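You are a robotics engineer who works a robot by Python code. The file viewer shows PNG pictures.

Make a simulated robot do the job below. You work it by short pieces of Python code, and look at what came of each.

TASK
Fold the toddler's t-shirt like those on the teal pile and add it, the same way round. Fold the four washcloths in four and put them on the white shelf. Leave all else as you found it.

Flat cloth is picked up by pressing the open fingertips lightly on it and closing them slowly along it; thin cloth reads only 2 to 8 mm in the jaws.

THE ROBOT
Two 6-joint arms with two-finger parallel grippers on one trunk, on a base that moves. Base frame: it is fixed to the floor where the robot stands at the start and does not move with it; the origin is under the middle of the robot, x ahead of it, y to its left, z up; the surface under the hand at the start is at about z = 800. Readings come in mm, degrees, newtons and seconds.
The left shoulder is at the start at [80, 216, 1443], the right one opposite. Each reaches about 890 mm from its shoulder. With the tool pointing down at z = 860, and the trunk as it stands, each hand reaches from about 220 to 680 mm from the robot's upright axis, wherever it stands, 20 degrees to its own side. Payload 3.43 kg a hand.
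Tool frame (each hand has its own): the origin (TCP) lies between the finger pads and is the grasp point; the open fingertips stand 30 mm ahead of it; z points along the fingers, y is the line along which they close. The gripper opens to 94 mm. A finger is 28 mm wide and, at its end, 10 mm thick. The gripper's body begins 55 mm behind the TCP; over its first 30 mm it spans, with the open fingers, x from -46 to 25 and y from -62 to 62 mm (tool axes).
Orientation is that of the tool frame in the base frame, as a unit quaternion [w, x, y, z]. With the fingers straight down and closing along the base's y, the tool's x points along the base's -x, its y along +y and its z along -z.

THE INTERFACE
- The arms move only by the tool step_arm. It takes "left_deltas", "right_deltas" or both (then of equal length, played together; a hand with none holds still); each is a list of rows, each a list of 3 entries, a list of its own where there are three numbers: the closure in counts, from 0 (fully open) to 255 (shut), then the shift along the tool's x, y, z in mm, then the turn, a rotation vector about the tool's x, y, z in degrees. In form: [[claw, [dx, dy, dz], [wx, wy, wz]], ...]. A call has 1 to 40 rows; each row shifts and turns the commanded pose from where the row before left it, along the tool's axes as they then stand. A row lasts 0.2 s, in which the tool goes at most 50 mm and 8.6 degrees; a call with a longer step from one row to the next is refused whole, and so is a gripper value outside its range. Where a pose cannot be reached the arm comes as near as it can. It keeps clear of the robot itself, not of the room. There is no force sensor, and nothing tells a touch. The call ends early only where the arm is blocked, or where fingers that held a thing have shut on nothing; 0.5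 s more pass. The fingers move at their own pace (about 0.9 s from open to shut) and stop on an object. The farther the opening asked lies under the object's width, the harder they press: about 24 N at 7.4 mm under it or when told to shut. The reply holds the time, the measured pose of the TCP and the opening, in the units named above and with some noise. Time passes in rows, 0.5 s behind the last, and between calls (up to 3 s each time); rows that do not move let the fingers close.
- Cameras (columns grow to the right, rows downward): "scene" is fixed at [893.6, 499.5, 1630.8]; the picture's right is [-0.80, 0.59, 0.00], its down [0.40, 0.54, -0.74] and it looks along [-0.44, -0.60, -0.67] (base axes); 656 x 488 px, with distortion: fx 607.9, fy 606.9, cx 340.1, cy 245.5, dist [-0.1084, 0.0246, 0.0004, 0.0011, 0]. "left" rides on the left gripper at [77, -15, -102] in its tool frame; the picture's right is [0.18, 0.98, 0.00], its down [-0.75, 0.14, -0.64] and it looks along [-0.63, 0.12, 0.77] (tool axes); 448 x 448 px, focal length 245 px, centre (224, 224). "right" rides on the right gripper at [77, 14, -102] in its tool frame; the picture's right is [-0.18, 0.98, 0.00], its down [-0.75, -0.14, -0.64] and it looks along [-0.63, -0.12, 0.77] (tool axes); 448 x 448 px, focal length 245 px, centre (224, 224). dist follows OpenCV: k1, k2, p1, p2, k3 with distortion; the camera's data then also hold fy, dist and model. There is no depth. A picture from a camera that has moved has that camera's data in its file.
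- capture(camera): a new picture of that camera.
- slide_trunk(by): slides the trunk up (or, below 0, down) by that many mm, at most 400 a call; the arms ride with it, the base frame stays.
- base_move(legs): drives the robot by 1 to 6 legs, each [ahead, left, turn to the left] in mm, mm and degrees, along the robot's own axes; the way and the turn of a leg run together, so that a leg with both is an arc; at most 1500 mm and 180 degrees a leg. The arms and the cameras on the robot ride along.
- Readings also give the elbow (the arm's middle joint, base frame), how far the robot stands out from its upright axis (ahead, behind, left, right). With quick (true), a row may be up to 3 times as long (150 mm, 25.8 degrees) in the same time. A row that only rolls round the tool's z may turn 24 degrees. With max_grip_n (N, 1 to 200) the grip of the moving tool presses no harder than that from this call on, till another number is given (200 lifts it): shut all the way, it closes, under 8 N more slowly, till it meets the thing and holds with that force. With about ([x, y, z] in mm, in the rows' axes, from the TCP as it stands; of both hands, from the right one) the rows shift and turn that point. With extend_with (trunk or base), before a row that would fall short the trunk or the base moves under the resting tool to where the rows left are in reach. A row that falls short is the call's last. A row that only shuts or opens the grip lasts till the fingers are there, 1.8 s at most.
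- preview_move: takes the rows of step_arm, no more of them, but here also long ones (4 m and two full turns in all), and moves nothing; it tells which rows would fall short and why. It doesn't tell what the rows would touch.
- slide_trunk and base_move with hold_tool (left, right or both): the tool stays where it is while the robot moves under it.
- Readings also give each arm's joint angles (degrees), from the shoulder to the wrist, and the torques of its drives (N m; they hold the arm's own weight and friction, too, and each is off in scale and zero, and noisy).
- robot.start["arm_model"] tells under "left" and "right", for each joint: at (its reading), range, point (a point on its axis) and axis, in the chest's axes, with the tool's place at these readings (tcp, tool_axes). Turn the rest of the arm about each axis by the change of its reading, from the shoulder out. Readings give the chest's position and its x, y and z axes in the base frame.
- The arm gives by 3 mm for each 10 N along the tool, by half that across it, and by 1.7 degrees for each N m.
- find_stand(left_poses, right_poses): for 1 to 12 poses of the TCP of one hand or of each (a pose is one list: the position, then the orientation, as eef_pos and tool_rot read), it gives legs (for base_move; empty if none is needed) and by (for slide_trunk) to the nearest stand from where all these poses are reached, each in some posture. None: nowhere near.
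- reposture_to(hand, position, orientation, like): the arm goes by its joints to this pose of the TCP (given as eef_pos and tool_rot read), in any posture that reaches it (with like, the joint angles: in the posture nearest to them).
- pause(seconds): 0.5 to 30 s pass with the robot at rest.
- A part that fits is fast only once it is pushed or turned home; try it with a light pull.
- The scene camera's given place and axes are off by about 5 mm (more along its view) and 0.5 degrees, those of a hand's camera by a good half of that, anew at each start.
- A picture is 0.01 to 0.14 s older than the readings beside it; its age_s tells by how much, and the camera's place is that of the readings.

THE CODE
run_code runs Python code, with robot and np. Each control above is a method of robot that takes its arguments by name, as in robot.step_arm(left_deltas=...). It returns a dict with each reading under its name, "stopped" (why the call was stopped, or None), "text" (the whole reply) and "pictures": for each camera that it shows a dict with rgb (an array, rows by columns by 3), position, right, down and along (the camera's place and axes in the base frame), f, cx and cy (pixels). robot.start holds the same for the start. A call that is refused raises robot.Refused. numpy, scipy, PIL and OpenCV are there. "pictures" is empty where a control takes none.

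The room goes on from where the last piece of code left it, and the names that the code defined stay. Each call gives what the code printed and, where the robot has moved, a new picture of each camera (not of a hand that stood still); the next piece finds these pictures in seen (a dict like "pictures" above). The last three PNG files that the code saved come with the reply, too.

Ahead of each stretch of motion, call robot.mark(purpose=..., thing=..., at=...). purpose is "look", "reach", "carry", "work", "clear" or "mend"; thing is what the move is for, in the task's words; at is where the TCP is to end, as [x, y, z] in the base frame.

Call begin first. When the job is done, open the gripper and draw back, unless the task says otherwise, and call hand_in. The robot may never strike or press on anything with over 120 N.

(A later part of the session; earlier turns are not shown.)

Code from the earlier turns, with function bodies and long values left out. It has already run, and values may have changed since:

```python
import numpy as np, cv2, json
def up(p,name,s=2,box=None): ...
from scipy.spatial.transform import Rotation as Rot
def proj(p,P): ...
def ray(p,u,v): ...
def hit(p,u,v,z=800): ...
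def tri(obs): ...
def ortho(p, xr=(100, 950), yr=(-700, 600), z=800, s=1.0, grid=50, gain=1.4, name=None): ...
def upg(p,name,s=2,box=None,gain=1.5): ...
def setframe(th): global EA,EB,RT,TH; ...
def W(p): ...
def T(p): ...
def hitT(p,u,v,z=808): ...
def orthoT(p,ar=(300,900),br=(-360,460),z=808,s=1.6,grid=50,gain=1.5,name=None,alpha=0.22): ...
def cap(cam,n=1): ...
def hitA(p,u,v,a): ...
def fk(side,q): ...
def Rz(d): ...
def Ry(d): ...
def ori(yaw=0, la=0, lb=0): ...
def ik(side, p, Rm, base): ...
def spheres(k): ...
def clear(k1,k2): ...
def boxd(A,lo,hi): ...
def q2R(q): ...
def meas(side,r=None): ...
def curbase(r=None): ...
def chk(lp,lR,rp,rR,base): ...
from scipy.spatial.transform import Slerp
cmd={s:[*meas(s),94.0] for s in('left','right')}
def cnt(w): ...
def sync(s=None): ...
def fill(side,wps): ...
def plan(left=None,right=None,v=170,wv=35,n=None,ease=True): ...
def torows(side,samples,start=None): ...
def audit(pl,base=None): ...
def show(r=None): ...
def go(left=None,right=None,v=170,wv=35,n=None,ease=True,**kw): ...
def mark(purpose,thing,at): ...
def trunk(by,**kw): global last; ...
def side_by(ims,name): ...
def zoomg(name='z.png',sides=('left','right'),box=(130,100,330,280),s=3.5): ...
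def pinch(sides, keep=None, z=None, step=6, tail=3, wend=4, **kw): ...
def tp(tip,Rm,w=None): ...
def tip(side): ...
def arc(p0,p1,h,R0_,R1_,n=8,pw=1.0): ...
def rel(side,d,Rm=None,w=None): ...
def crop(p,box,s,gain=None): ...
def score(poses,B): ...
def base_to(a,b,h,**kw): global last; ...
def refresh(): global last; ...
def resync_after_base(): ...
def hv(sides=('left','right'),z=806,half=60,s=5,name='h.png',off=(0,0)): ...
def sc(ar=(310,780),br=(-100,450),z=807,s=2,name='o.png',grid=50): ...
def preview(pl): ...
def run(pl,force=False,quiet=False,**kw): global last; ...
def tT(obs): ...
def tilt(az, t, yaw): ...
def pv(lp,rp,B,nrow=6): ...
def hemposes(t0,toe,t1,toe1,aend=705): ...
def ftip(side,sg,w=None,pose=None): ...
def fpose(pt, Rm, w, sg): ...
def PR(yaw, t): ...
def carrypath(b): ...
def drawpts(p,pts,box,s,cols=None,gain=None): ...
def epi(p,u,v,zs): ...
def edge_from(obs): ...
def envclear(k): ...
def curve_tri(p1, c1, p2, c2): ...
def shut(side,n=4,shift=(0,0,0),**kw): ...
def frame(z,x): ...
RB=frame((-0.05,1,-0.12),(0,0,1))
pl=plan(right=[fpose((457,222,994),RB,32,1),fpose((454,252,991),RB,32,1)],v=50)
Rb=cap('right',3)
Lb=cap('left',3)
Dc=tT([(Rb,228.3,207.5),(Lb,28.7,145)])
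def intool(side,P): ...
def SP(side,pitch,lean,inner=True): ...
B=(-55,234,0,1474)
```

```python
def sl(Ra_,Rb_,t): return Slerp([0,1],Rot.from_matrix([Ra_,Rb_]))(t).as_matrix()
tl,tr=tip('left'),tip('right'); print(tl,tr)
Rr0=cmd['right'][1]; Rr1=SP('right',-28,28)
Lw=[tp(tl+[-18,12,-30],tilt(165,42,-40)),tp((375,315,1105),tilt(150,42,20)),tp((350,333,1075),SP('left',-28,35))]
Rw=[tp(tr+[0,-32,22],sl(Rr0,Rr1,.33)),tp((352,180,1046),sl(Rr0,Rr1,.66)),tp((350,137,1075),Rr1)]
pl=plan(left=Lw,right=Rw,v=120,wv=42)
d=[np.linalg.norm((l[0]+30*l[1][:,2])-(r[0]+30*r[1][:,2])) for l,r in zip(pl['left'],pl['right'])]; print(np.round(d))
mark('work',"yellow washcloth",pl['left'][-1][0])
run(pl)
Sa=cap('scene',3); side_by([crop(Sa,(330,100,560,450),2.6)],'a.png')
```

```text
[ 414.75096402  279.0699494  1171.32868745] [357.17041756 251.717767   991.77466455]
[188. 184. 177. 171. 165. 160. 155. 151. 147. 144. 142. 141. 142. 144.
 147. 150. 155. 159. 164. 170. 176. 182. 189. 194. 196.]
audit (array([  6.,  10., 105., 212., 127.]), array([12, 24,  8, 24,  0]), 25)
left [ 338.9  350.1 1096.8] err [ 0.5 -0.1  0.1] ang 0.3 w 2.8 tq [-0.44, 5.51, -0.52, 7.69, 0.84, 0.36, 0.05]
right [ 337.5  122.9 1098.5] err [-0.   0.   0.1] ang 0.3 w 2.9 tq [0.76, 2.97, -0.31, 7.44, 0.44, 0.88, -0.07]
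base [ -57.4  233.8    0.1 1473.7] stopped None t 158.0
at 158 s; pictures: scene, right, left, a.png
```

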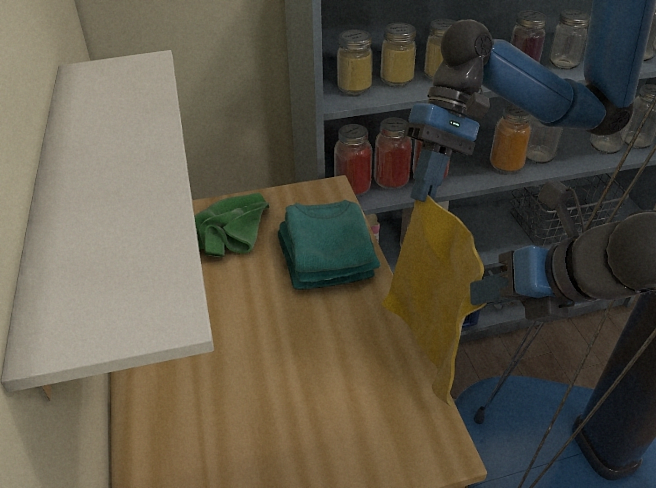

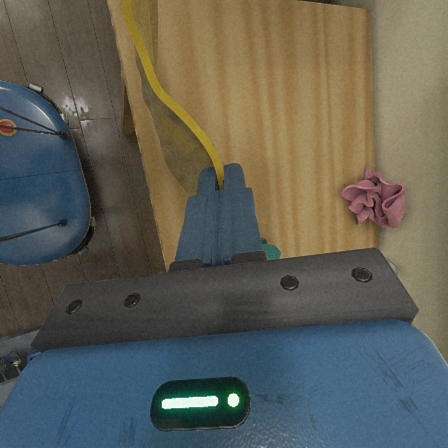

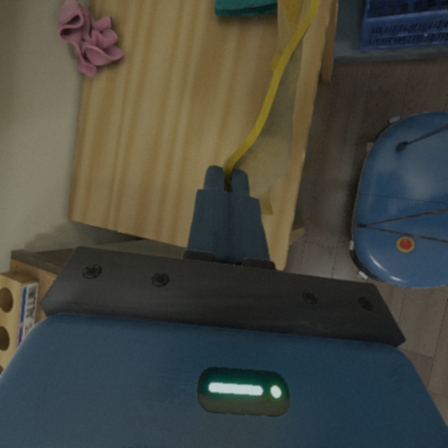

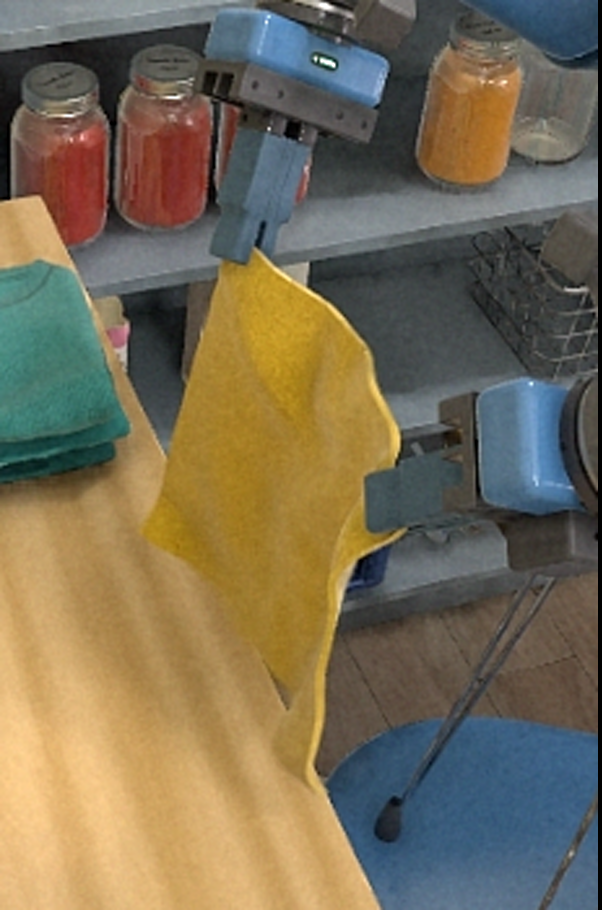

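```python
La=cap('left',3);Ra=cap('right',3)
print('bl',tT([(Sa,451,404),(La,272,213)]))
print('br',tT([(Sa,385,305.8),(La,*proj(La,W((355,130,850))))]), hitA(Sa,385,305.8,355).round())
cs=[(330+x/2.6,100+y/2.6) for x,y in[(255,250),(290,283),(335,310),(366,350),(378,400),(395,440),(390,490)]]
cr=[(220,175),(212,150),(190,122),(163,96),(148,66),(137,40),(126,12),(125,0)]
pts=[x[0] for x in curve_tri(Sa,cs[1:6],Ra,cr)]; print(np.round(pts))
side_by([crop(La,(180,0,340,260),3.2),crop(Ra,(90,0,260,260),3.2)],'a.png')
```

```text
bl (array([359.1, 345.5, 861.9]), [[0.7, 0.4], [-0.6, -0.7]])
br (array([369.1,  88.3, 797.5]), [[3.3, 4.5], [-2.1, -6.8]]) [355.  34. 748.]
[[ 332.  170. 1090.]
 [ 317.  196. 1089.]
 [ 312.  227. 1085.]
 [ 313.  243. 1063.]
 [ 311.  256. 1046.]]
at 162 s; pictures: a.png
```

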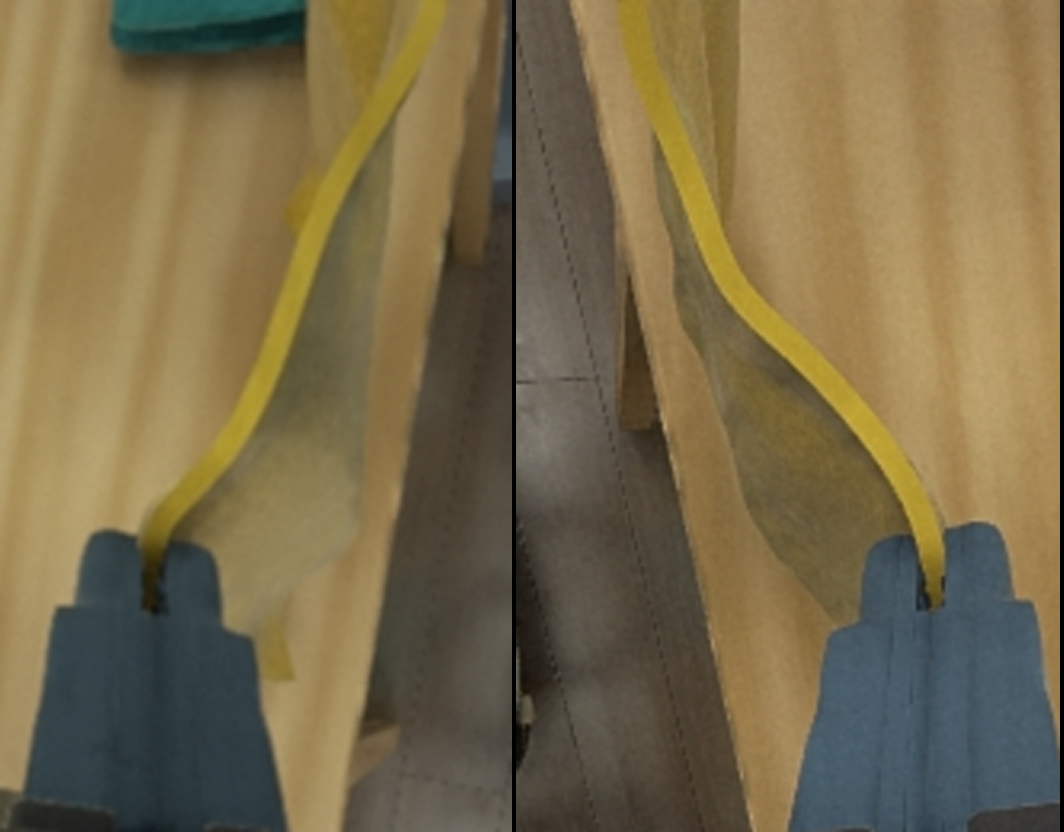

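```python
def both(seq,bc,half,ll=35,lr=28,inner=(True,True),**kw):
    Lw=[tp((a,bc+half,z),SP('left',pt,ll,inner[0])) for a,z,pt in seq]; Rw=[tp((a,bc-half,z),SP('right',pt,lr,inner[1])) for a,z,pt in seq]
    return plan(left=Lw,right=Rw,**kw)
pl=both([(322,1050,-22),(312,1005,-16),(345,984,-10),(405,950,-3),(452,903,2)],235,105,v=100)
run(pl)
Sa=sc(ar=(270,560),br=(60,420),z=804,s=2.5,grid=20);La=cap('left',2);Ra=cap('right',2)
side_by([crop(La,(100,0,448,280),2.2),crop(Ra,(0,0,348,280),2.2)],'a.png')
```

```text
audit (array([ 12.,   9., 157.,  68., 101.]), array([ 0,  0,  0, 14, 14]), 15)
left [453.3 357.6 927.8] err [0.4 0.4 0.2] ang 0.3 w 2.8 tq [-0.51, 15.05, -0.19, 8.46, 1.01, -0.05, 0.06]
right [453.1 115.9 929. ] err [ 0.2  0.  -0.5] ang 0.3 w 2.9 tq [-0.18, 8.41, -0.21, 8.32, 0.37, 0.08, 0.07]
base [ -57.4  233.8    0.1 1473.7] stopped None t 165.0
at 165 s; pictures: scene, right, left, o.png, a.png
```

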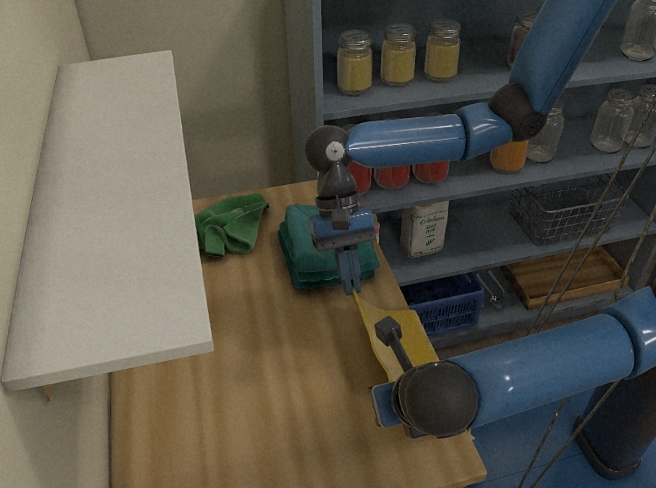

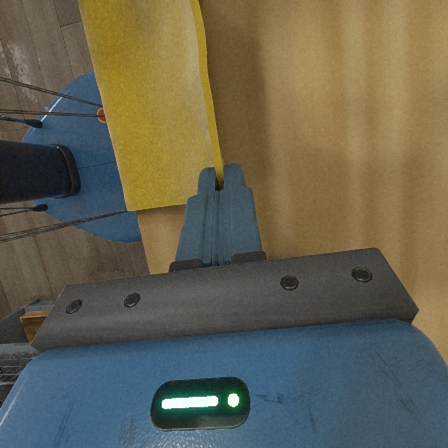

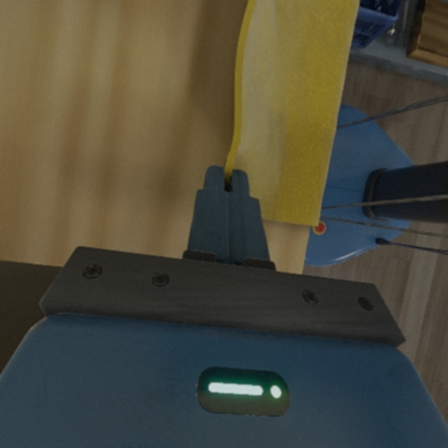

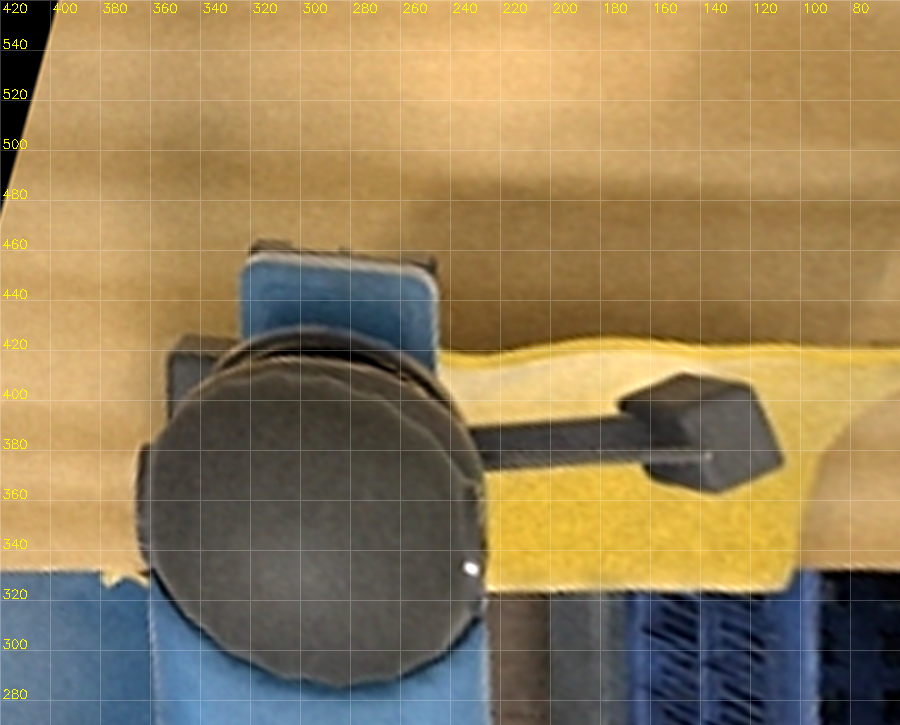

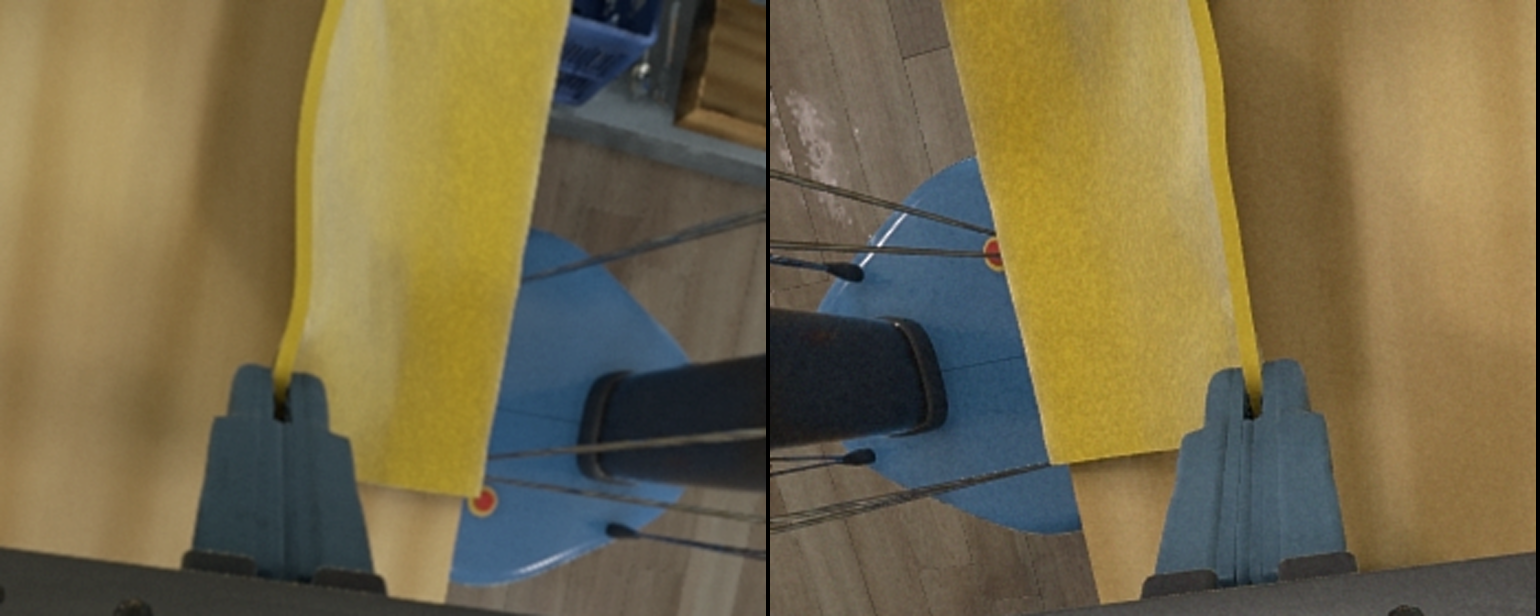

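```python
cl=hitT(La,317.3,226,804); cr=hitT(Ra,128.2,210.5,804); print(cl,cr,np.linalg.norm(cl-cr))
def fold_back(cl,cr,ll=35,lr=28,inner=(True,True),off=(13,13),da=(14,14),zend=821,v=90):
    tl,tr=tip('left'),tip('right')
    el=np.array([cl[0]+da[0],cl[1]-off[0],zend]); er=np.array([cr[0]+da[1],cr[1]+off[1],zend])
    mid=(el+er)/2; d=(el-er); d0=np.linalg.norm(tl-tr); 
    if np.linalg.norm(d)>d0+3: d*= (d0+3)/np.linalg.norm(d); el=mid+d/2; er=mid-d/2
    Lw=[];Rw=[]
    for f,z,pt in [(0.2,898,-8),(0.5,882,-22),(0.8,852,-38),(1,zend,-48)]:
        Lw.append(tp([*(tl+(el-tl)*f)[:2],z],SP('left',pt,ll,inner[0]))); Rw.append(tp([*(tr+(er-tr)*f)[:2],z],SP('right',pt,lr,inner[1])))
    print('end tips',el.round(1),er.round(1))
    return plan(left=Lw,right=Rw,v=v)
pl=fold_back(cl,cr); run(pl)
Sa=sc(ar=(270,560),br=(60,420),z=808,s=2.5,grid=20); zoomg(box=(60,20,390,280),s=2.4)
```

```text
[331.81309227 360.60521383 804.        ] [330.95637606 114.87792852 804.        ] 245.72877875938664
end tips [345.8 344.2 821. ] [345.  131.2 821. ]
audit (array([ 22.,  22., 167.,  52.,  59.]), array([ 0,  0,  0, 10, 10]), 11)
left [327.5 361.7 837. ] err [-0.   0.3 -0.4] ang 0.2 w 2.8 tq [0.88, 3.46, -0.63, 6.97, 1.04, -0.16, -0.01]
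right [325.1 117.2 838.5] err [-0.1  0.1 -0.2] ang 0.2 w 2.9 tq [0.27, 1.31, -0.16, 8.06, 0.3, 0.21, 0.05]
base [ -57.5  233.7    0.1 1473.7] stopped None t 167.8
at 168 s; pictures: scene, right, left, o.png, z.png
```

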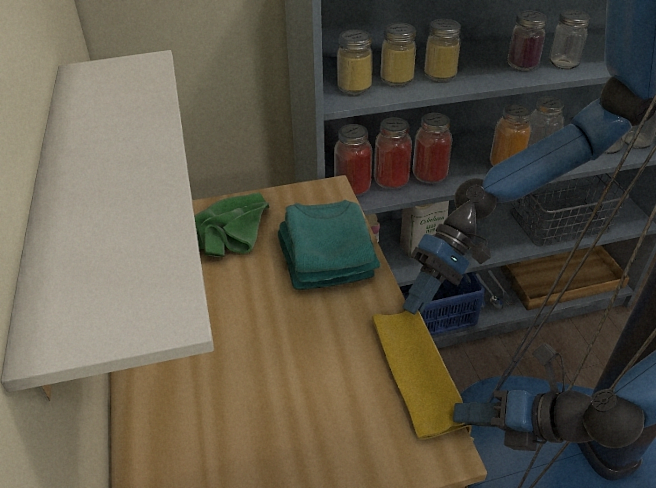

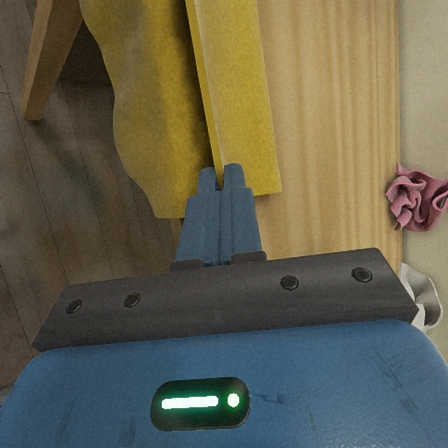

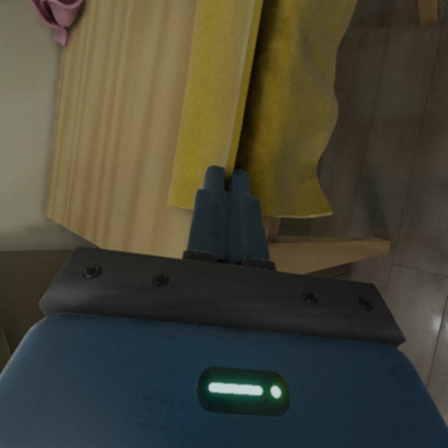

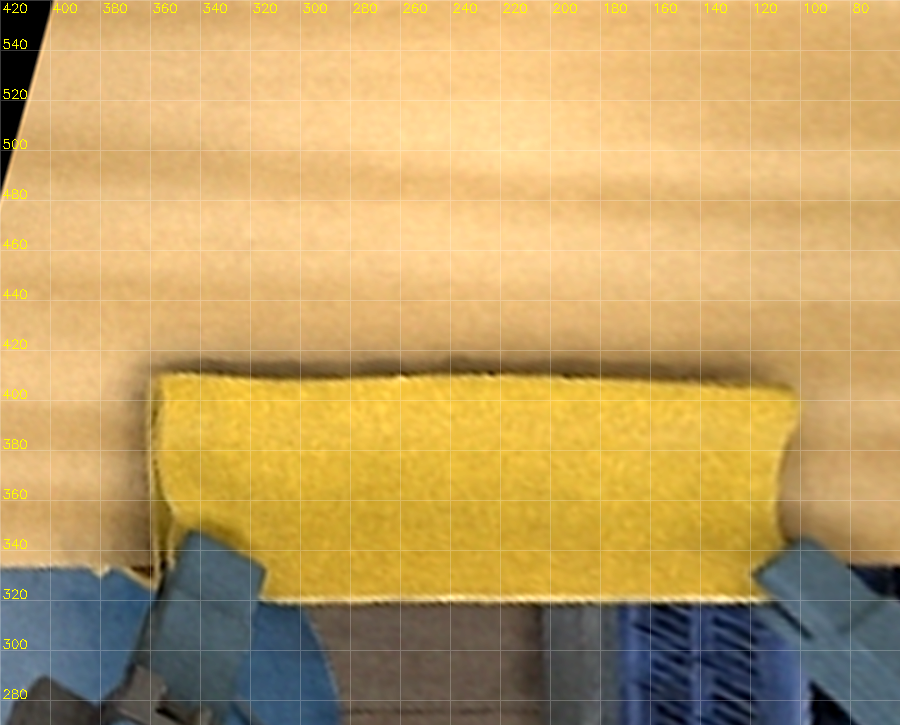

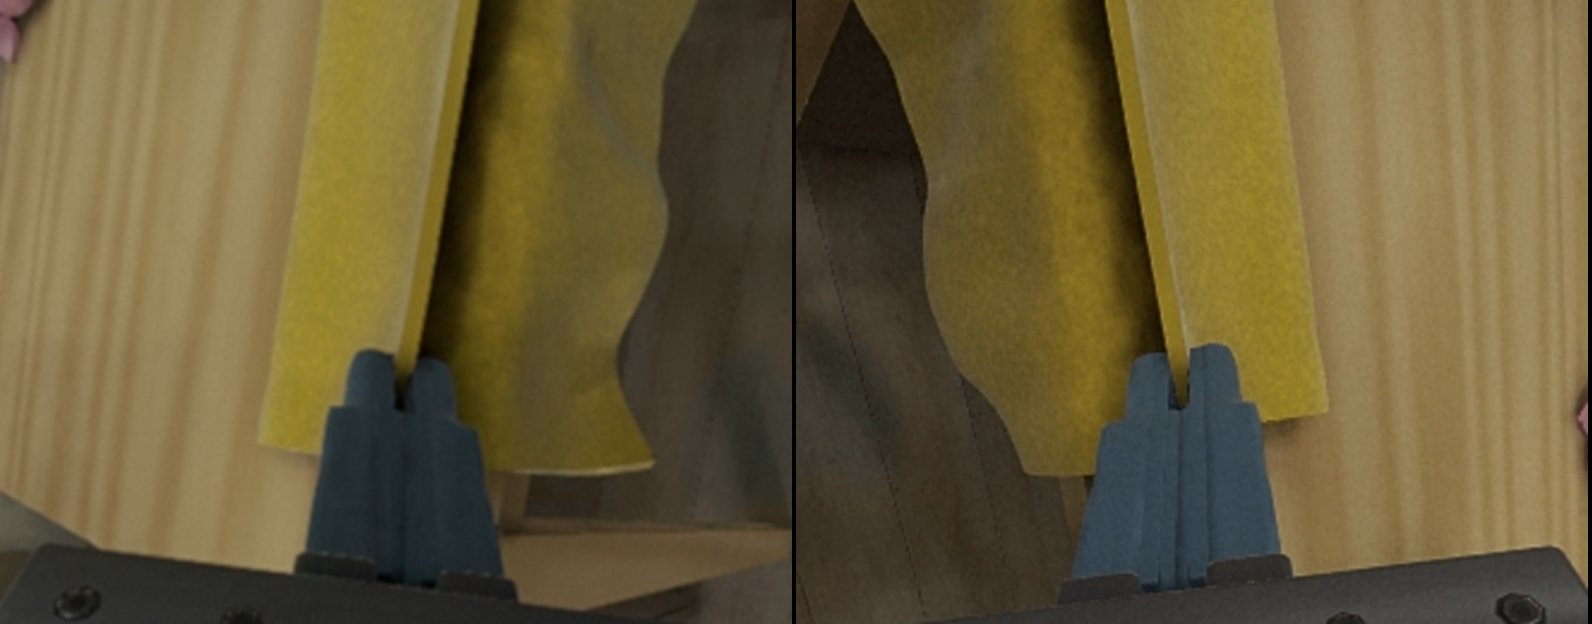

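```python
mark('mend',"yellow washcloth",(560,358,905))
pl=both([(375,858,-36),(440,890,-18),(505,892,-10),(560,880,-8)],237.5,106,v=110)
run(pl)
Sa=sc(ar=(300,600),br=(60,420),z=804,s=2.5,grid=20);La=cap('left',2);Ra=cap('right',2)
side_by([crop(La,(100,0,448,280),2.2),crop(Ra,(0,0,348,280),2.2)],'a.png')
```

```text
audit (array([ 16.,  22., 169.,  48.,  59.]), array([12, 12,  3, 12,  0]), 13)
left [557.  360.1 904.2] err [ 0.4 -0.6 -0.1] ang 0.3 w 2.8 tq [0.07, 20.22, -0.42, 7.51, 0.97, -0.08, 0.04]
right [556.7 117.  905.7] err [ 0.4 -0.4 -0.5] ang 0.1 w 2.9 tq [-0.4, 11.2, -0.2, 7.71, 0.36, -0.05, 0.06]
base [ -57.1  233.7    0.1 1473.7] stopped None t 170.9
at 171 s; pictures: scene, right, left, o.png, a.png
```

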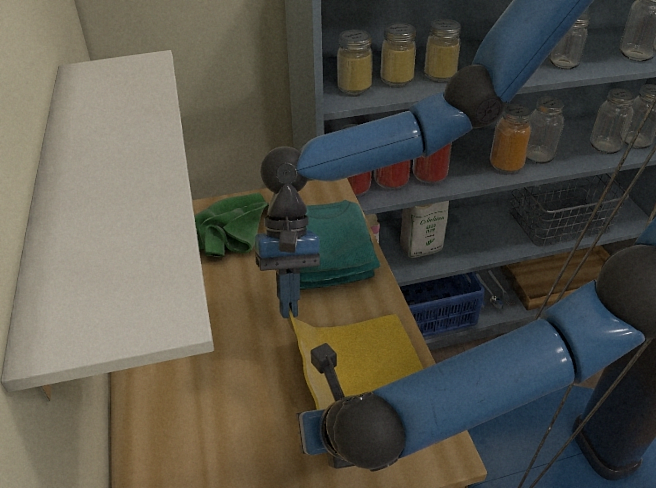

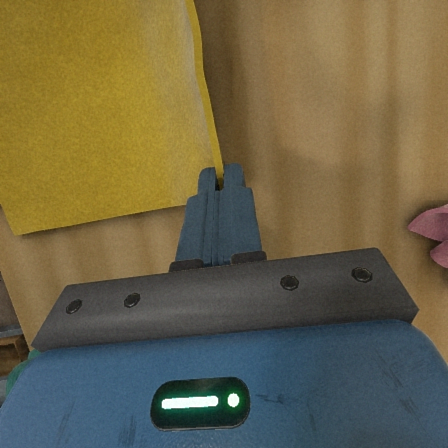

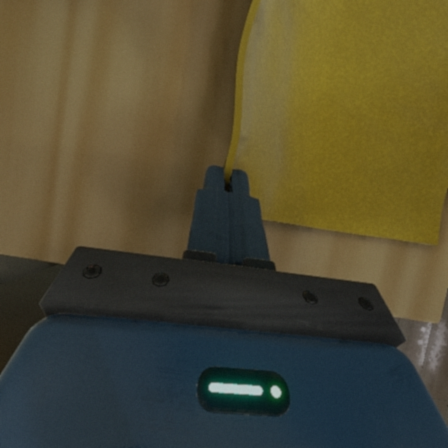

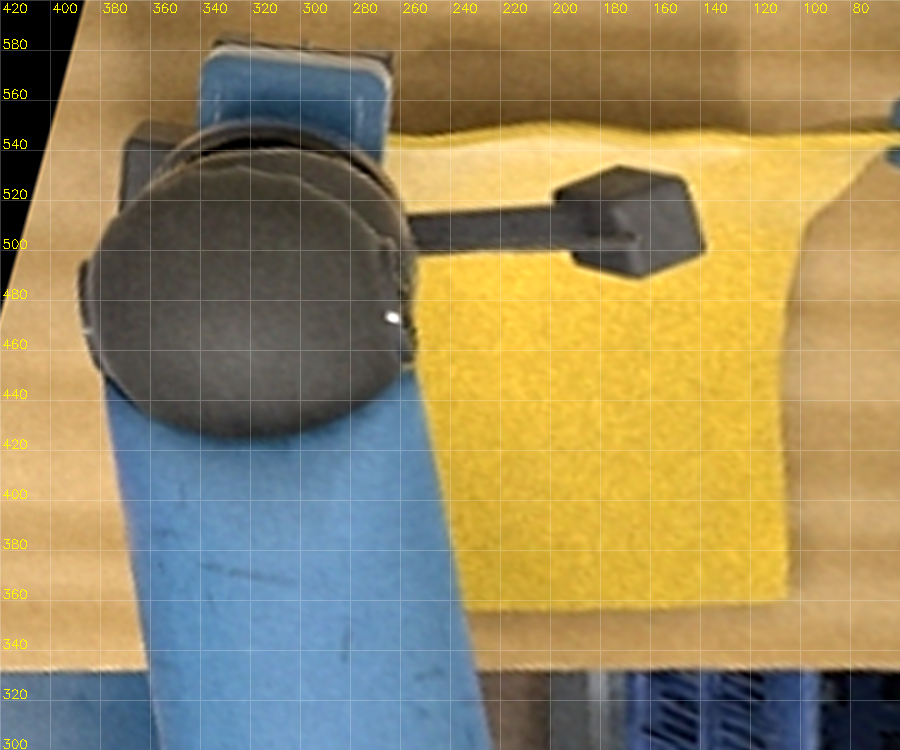

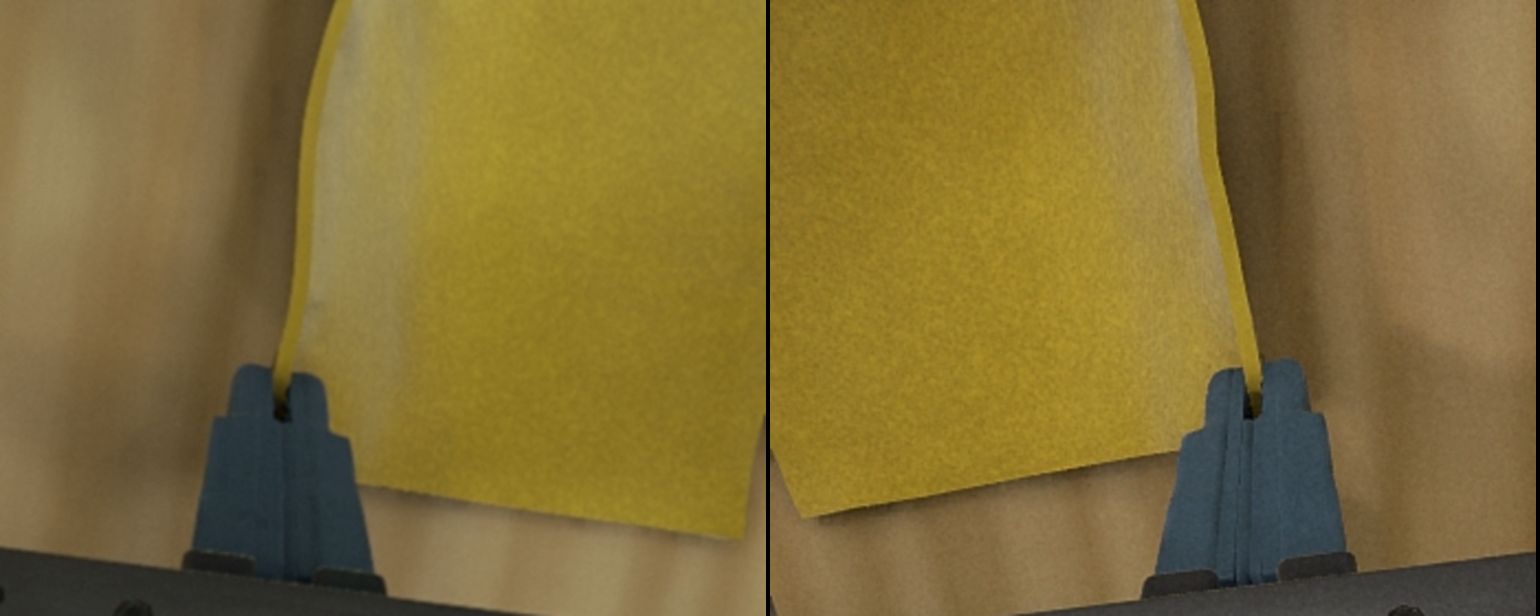

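```python
cl=hitT(La,100+741/2.2,540/2.2,804); cr=hitT(Ra,(804-770)/2.2,517/2.2,804); print(cl,cr,np.linalg.norm(cl-cr))
mark('work',"yellow washcloth",(358,358,838))
pl=both([(520,893,-12),(470,895,-22),(425,876,-35),(392,843,-45)],236.5,106,v=100)
run(pl)
Sa=sc(ar=(300,600),br=(60,420),z=804,s=2.5,grid=20);La=cap('left',2);Ra=cap('right',2)
side_by([crop(La,(100,0,448,280),2.2),crop(Ra,(0,0,348,280),2.2)],'a.png')
```

```text
[363.16889316 363.7493896  804.        ] [367.03137475 114.86474224 804.        ] 248.91461680568267
audit (array([ 20.,  26., 169.,  43.,  48.]), array([ 0,  0,  3, 11,  9]), 12)
left [375.4 360.2 860.1] err [ 0.7  0.5 -0.3] ang 0.2 w 2.8 tq [-0.35, 5.49, -0.57, 8.07, 1.0, -0.02, -0.01]
right [373.6 116.4 860.9] err [ 0.3  0.  -0.8] ang 0.2 w 2.9 tq [0.24, 2.61, -0.11, 8.4, 0.33, 0.45, 0.05]
base [ -57.3  233.7    0.1 1473.7] stopped None t 174.2
at 174 s; pictures: scene, right, left, o.png, a.png
```

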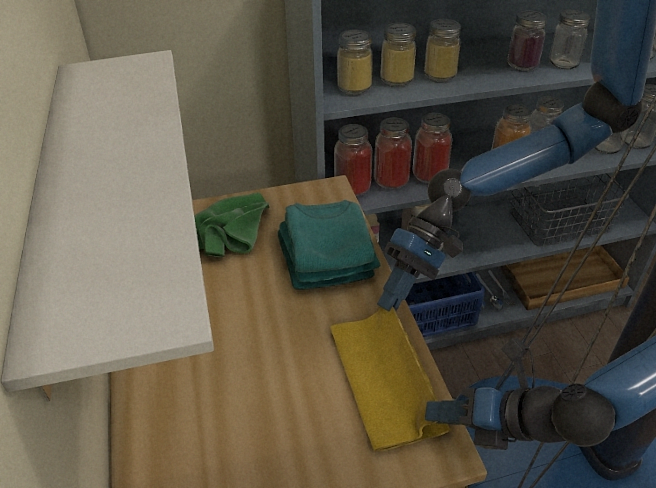

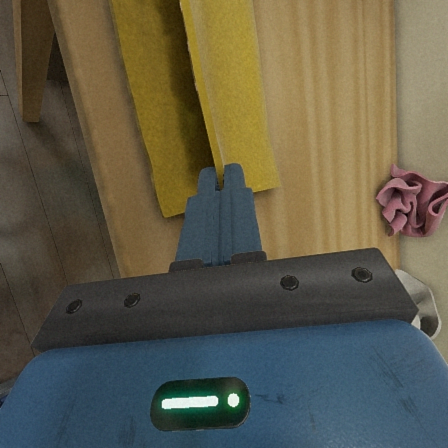

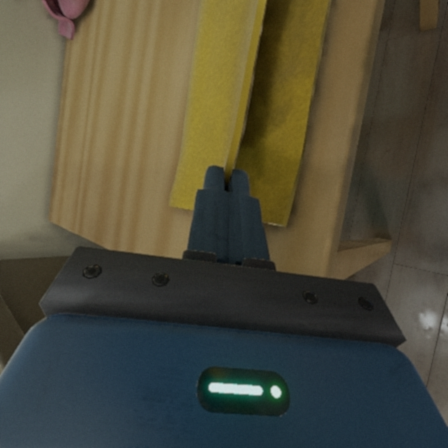

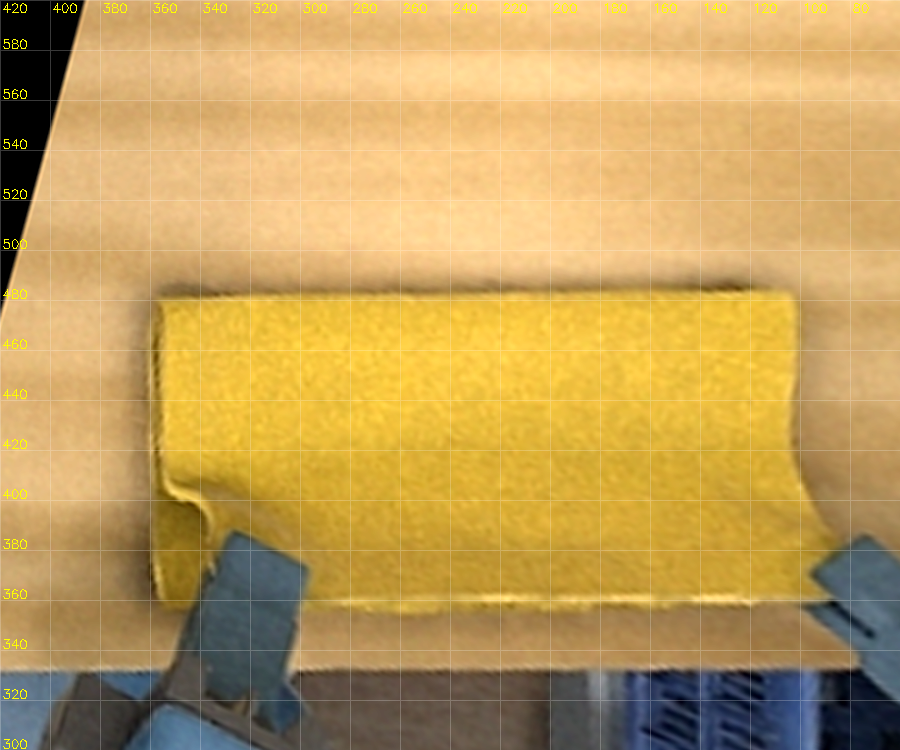

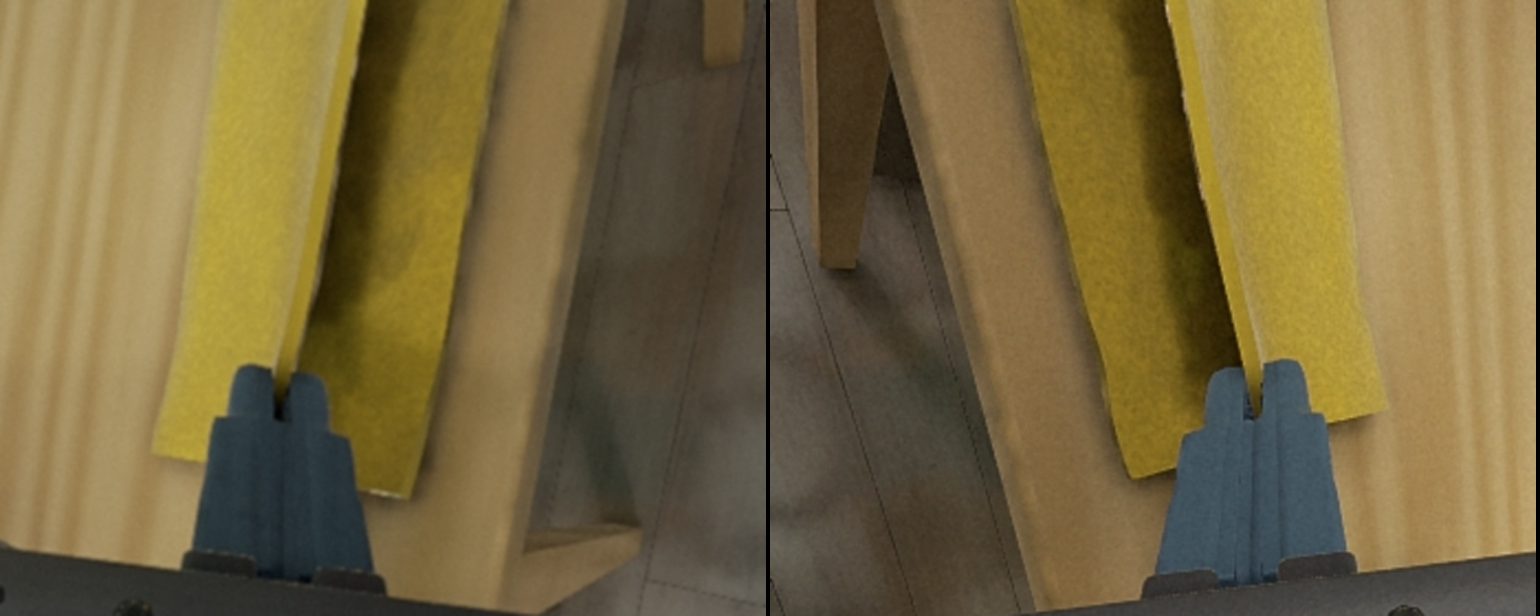

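```python
cl=hitT(La,100+410/2.2,500/2.2,804); cr=hitT(Ra,(1132-770)/2.2,479/2.2,804); print(cl,cr)
run(both([(377,821,-50)],237,106,v=60))
def release(sides,w=22,back=34,up=8,keep=None,**kw):
    pl={}
    for s in sides:
        p,Rm,_=cmd[s]; sg=1 if Rm[2,1]<0 else -1   # lower finger
        f=ftip(s,sg,3); z=Rm[:,2].copy(); zh=z*[1,1,0.3]; zh/=np.linalg.norm(zh)
        pl[s]=[fpose(f,Rm,w*0.6,sg),fpose(f,Rm,w,sg),fpose(f-zh*back*0.12,Rm,w,sg),fpose(f-zh*back*0.4,Rm,w,sg),fpose(f-zh*back*0.75+[0,0,up*.3],Rm,w,sg),fpose(f-zh*back+[0,0,up],Rm,w,sg)]
    return run(pl,**kw)
mark('clear',"yellow washcloth",(330,385,865))
release(['left','right'])
Sa=sc(ar=(300,600),br=(60,420),z=808,s=2.5,grid=20);La=cap('left',2);Ra=cap('right',2)
side_by([crop(La,(100,0,448,280),2.2),crop(Ra,(0,0,348,280),2.2)],'a.png')
```

```text
[364.82894725 363.75021988 804.        ] [367.41545635 114.11915286 804.        ]
audit (array([ 50.,  48., 169.,  26.,  34.]), array([3, 3, 1, 3, 3]), 4)
left [358.9 360.3 836.7] err [ 0.7  0.1 -0.1] ang 0.2 w 2.8 tq [-0.72, 4.59, -0.14, 7.88, 1.02, -0.21, 0.03]
right [356.5 116.5 838. ] err [-0.2 -0.4 -0. ] ang 0.0 w 2.9 tq [-0.23, 2.11, -0.13, 7.43, 0.46, 0.37, -0.04]
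base [ -57.5  233.8    0.1 1473.7] stopped None t 175.4
audit (array([ 47.,  43., 169.,  27.,  34.]), array([5, 5, 0, 0, 0]), 6)
left [340.2 382.7 857.8] err [ 0.6 -0.  -0.5] ang 0.2 w 21.8 tq [-1.15, 3.32, -0.15, 7.24, 1.16, -0.03, 0.0]
right [335.5  97.7 860.7] err [ 0.  -0.2  0.5] ang 0.2 w 21.8 tq [-0.09, 0.91, -0.02, 7.46, 0.5, 0.33, 0.02]
base [ -57.2  233.7    0.1 1473.7] stopped None t 177.2
at 177 s; pictures: scene, right, left, o.png, a.png
```

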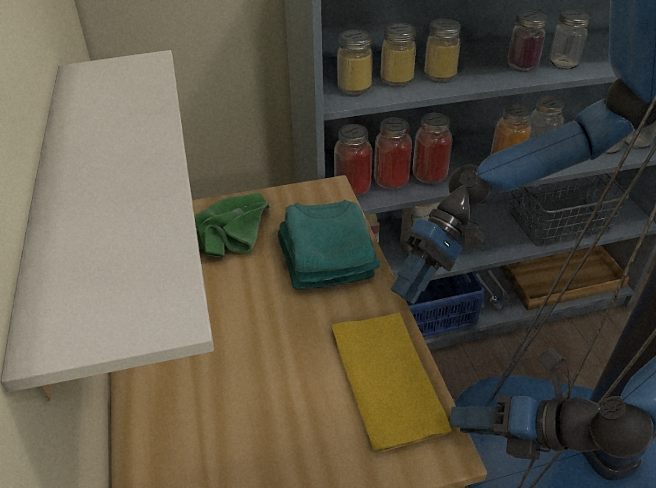

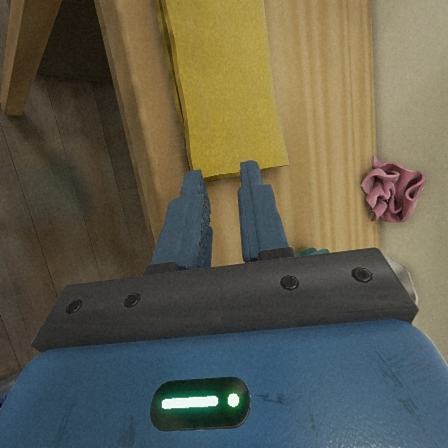

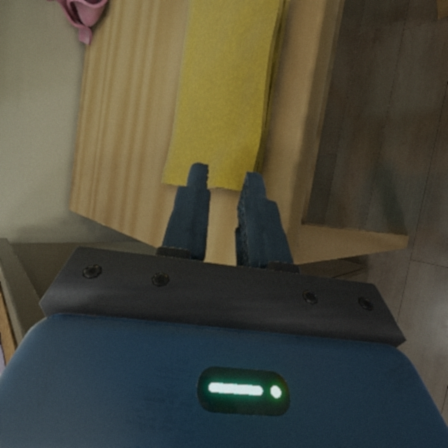

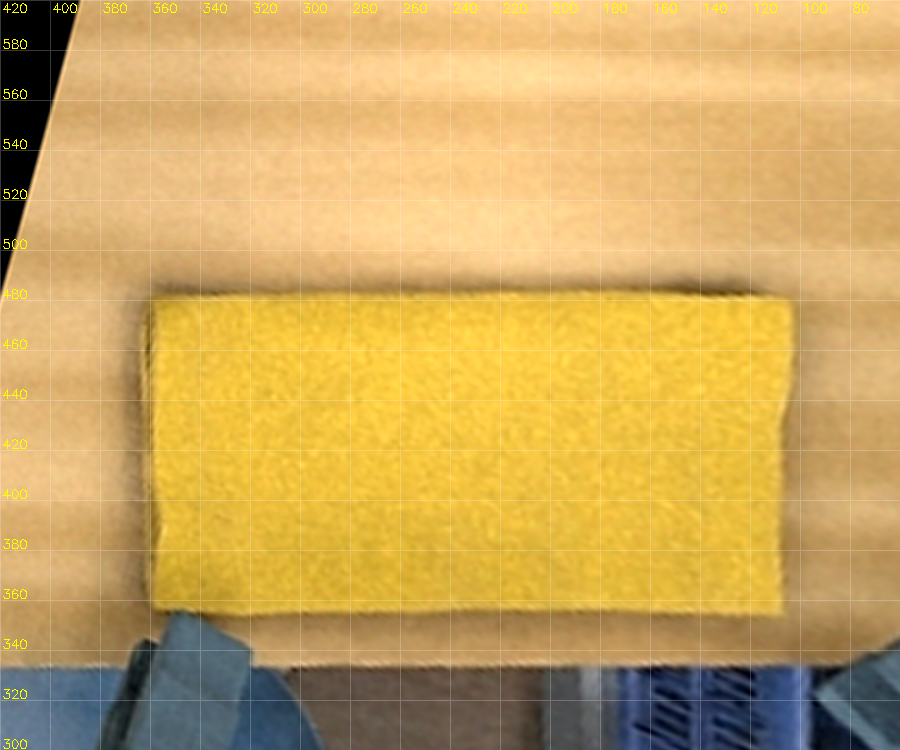

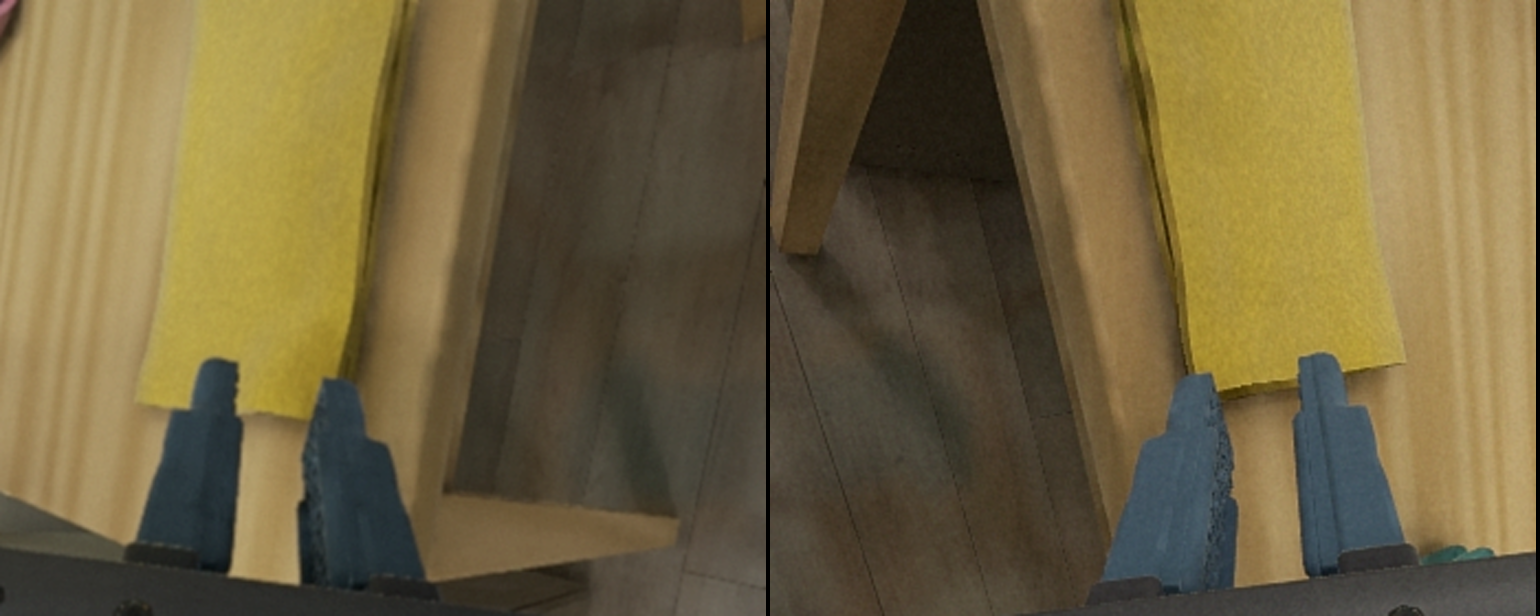

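```python
RP=ori(0,0,-8)
mark('reach',"yellow washcloth",(420,122,836))
pl=plan(left=[tp((385,330,865),ori(55,-28,18),28),tp((415,200,862),ori(15,-8,0),32),fpose((420,143,826),RP,32,1)],
        right=[tp((330,85,852),SP('right',-44,24),30),tp((310,20,868),ori(-45,-30,-14),36),tp((300,-30,872),ori(-20,-20,-8),40)],v=170,wv=42)
run(pl); hv(sides=('left',),z=807,half=70)
```

```text
audit (array([ 3., 34., 77., 55., 43.]), array([14, 14, 14, 14,  9]), 15)
left [419.8 123.1 853.9] err [-0.2  0.1  0.4] ang 0.2 w 31.4 tq [0.13, 22.28, -0.22, 7.06, -0.1, -0.2, -0.04]
right [290.3 -34.1 900.3] err [ 0.5 -0.1  0.4] ang 0.3 w 40.9 tq [-0.13, 1.08, -0.15, 7.79, 0.21, 0.5, 0.05]
base [ -57.6  234.1    0.1 1473.7] stopped None t 180.9
at 181 s; pictures: scene, right, left, h.png
```

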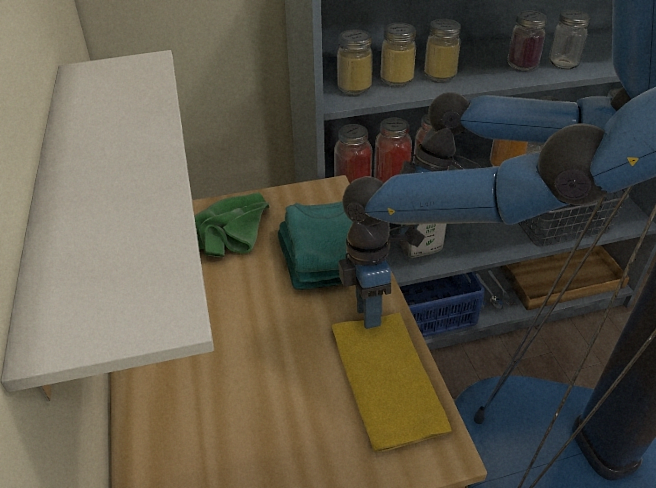

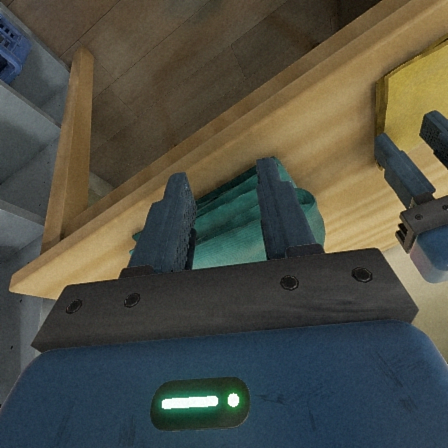

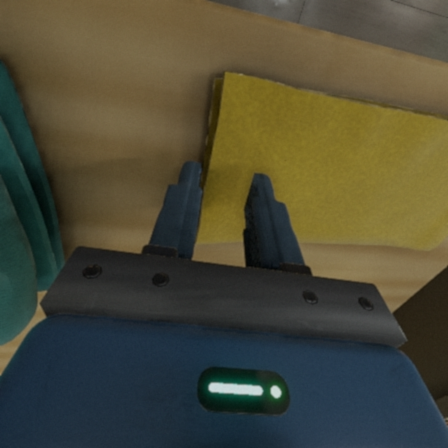

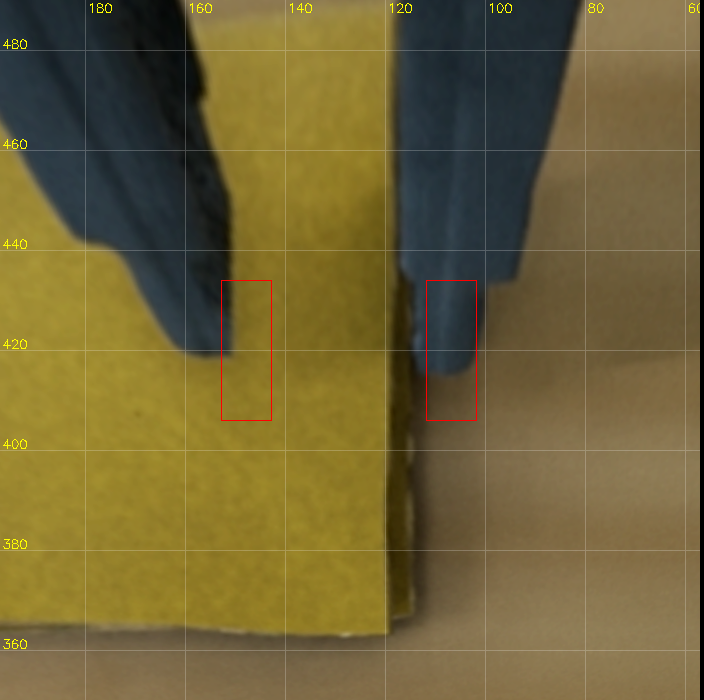

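```python
RP=ori(0,0,-7)
go(left=[fpose((419,147.5,812),RP,36,1),fpose((419,147.5,805.2),RP,36,1)],v=45)
mark('work',"yellow washcloth",(419,140,835))
def edge_pinch(side,pt,w0,sg,leans,yaw=0,wend=11,ax='b'):
    ws=np.linspace(w0,0,len(leans)+1)[1:]; rows=[]
    for w,ln in zip(ws,leans):
        Rm=ori(yaw,0,ln) if ax=='b' else ori(yaw,ln,0)
        rows.append(fpose(pt,Rm,max(w,wend),sg)[:2]+(w,))
    return run({side:rows+[rows[-1]]})
edge_pinch('left',(419,147.5,805.2),36,1,[-8,-9,-10,-11,-11,-11])
zoomg(sides=('left',),box=(110,40,350,280),s=4)
```

```text
audit (array([-2., 34., 79., 47., 54.]), array([3, 0, 0, 3, 0]), 4)
Traceback (most recent call last):
  File "code83", line 3, in <module>
    go(left=[fpose((419,147.5,812),RP,36,1),fpose((419,147.5,805.2),RP,36,1)],v=45)
    ~~^^^^^^^^^^^^^^^^^^^^^^^^^^^^^^^^^^^^^^^^^^^^^^^^^^^^^^^^^^^^^^^^^^^^^^^^^^^^^
  File "code8", line 69, in go
    def go(left=None,right=None,v=170,wv=35,n=None,ease=True,**kw): return run(plan(left,right,v,wv,n,ease),**kw)
                                                                           ~~~^^^^^^^^^^^^^^^^^^^^^^^^^^^^^^^^^^^
  File "code27", line 7, in run
    assert a[0][:2].min()>=0 and a[0][2]>5 and a[0][3:].min()>8, 'audit failed %s'%(a,)
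           ^^^^^^^^^^^^^^^^^^^^^^^^^^^^^^^^^^^^^^^^^^^^^^^^^^^^
AssertionError: audit failed (array([-2., 34., 79., 47., 54.]), array([3, 0, 0, 3, 0]), 4)
at 181 s; pictures: none, as the robot has not moved
```

```python
trunk(-45,hold_tool='both')
go(left=[fpose((419,147.5,812),RP,36,1),fpose((419,147.5,805.2),RP,36,1)],v=45)
mark('work',"yellow washcloth",(419,140,835))
def edge_pinch(side,pt,w0,sg,leans,yaw=0,wend=11,ax='b'):
    ws=np.linspace(w0,0,len(leans)+1)[1:]; rows=[]
    for w,ln in zip(ws,leans):
        Rm=ori(yaw,0,ln) if ax=='b' else ori(yaw,ln,0)
        rows.append(fpose(pt,Rm,max(w,wend),sg)[:2]+(w,))
    return run({side:rows+[rows[-1]]})
edge_pinch('left',(419,147.5,805.2),36,1,[-8,-9,-10,-11,-11,-11])
zoomg(sides=('left',),box=(110,40,350,280),s=4)
```

```text
left [420. 123. 854.] err [-0.   0.   0.5] ang 0.2 w 31.4 tq [-0.39, 22.11, -0.01, 7.13, -0.14, -0.06, 0.03]
right [290.2 -34.6 900. ] err [ 0.5 -0.5  0.1] ang 0.3 w 40.9 tq [0.31, 0.98, -0.14, 7.9, 0.26, 0.5, -0.03]
base [ -57.4  233.7    0.1 1429.1] stopped None t 182.3
audit (array([12., 26., 79., 47., 54.]), array([3, 0, 0, 3, 0]), 4)
left [419.3 125.8 833.9] err [ 0.3 -0.2  1.1] ang 0.3 w 36.4 tq [-0.38, 21.05, -0.66, 6.67, -0.08, 0.01, 0.01]
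right [290.  -34.5 899.9] err [ 0.2 -0.4 -0. ] ang 0.2 w 40.9 tq [0.03, 1.18, -0.15, 7.88, 0.24, 0.45, 0.0]
base [ -57.8  233.8    0.1 1429.2] stopped None t 183.5
audit (array([11., 26., 86., 48., 54.]), array([3, 0, 0, 0, 0]), 7)
left [419.4 136.6 834.3] err [0.4 0.3 0.7] ang 0.1 w 8.1 tq [-0.39, 19.88, -0.59, 6.5, 0.17, -0.03, -0.07]
right [290.  -34.5 899.8] err [ 0.2 -0.4 -0.1] ang 0.2 w 40.9 tq [0.05, 1.27, -0.34, 8.06, 0.25, 0.39, -0.01]
base [ -57.8  233.8    0.1 1429.2] stopped None t 190.6
at 191 s; pictures: scene, left, z.png
```

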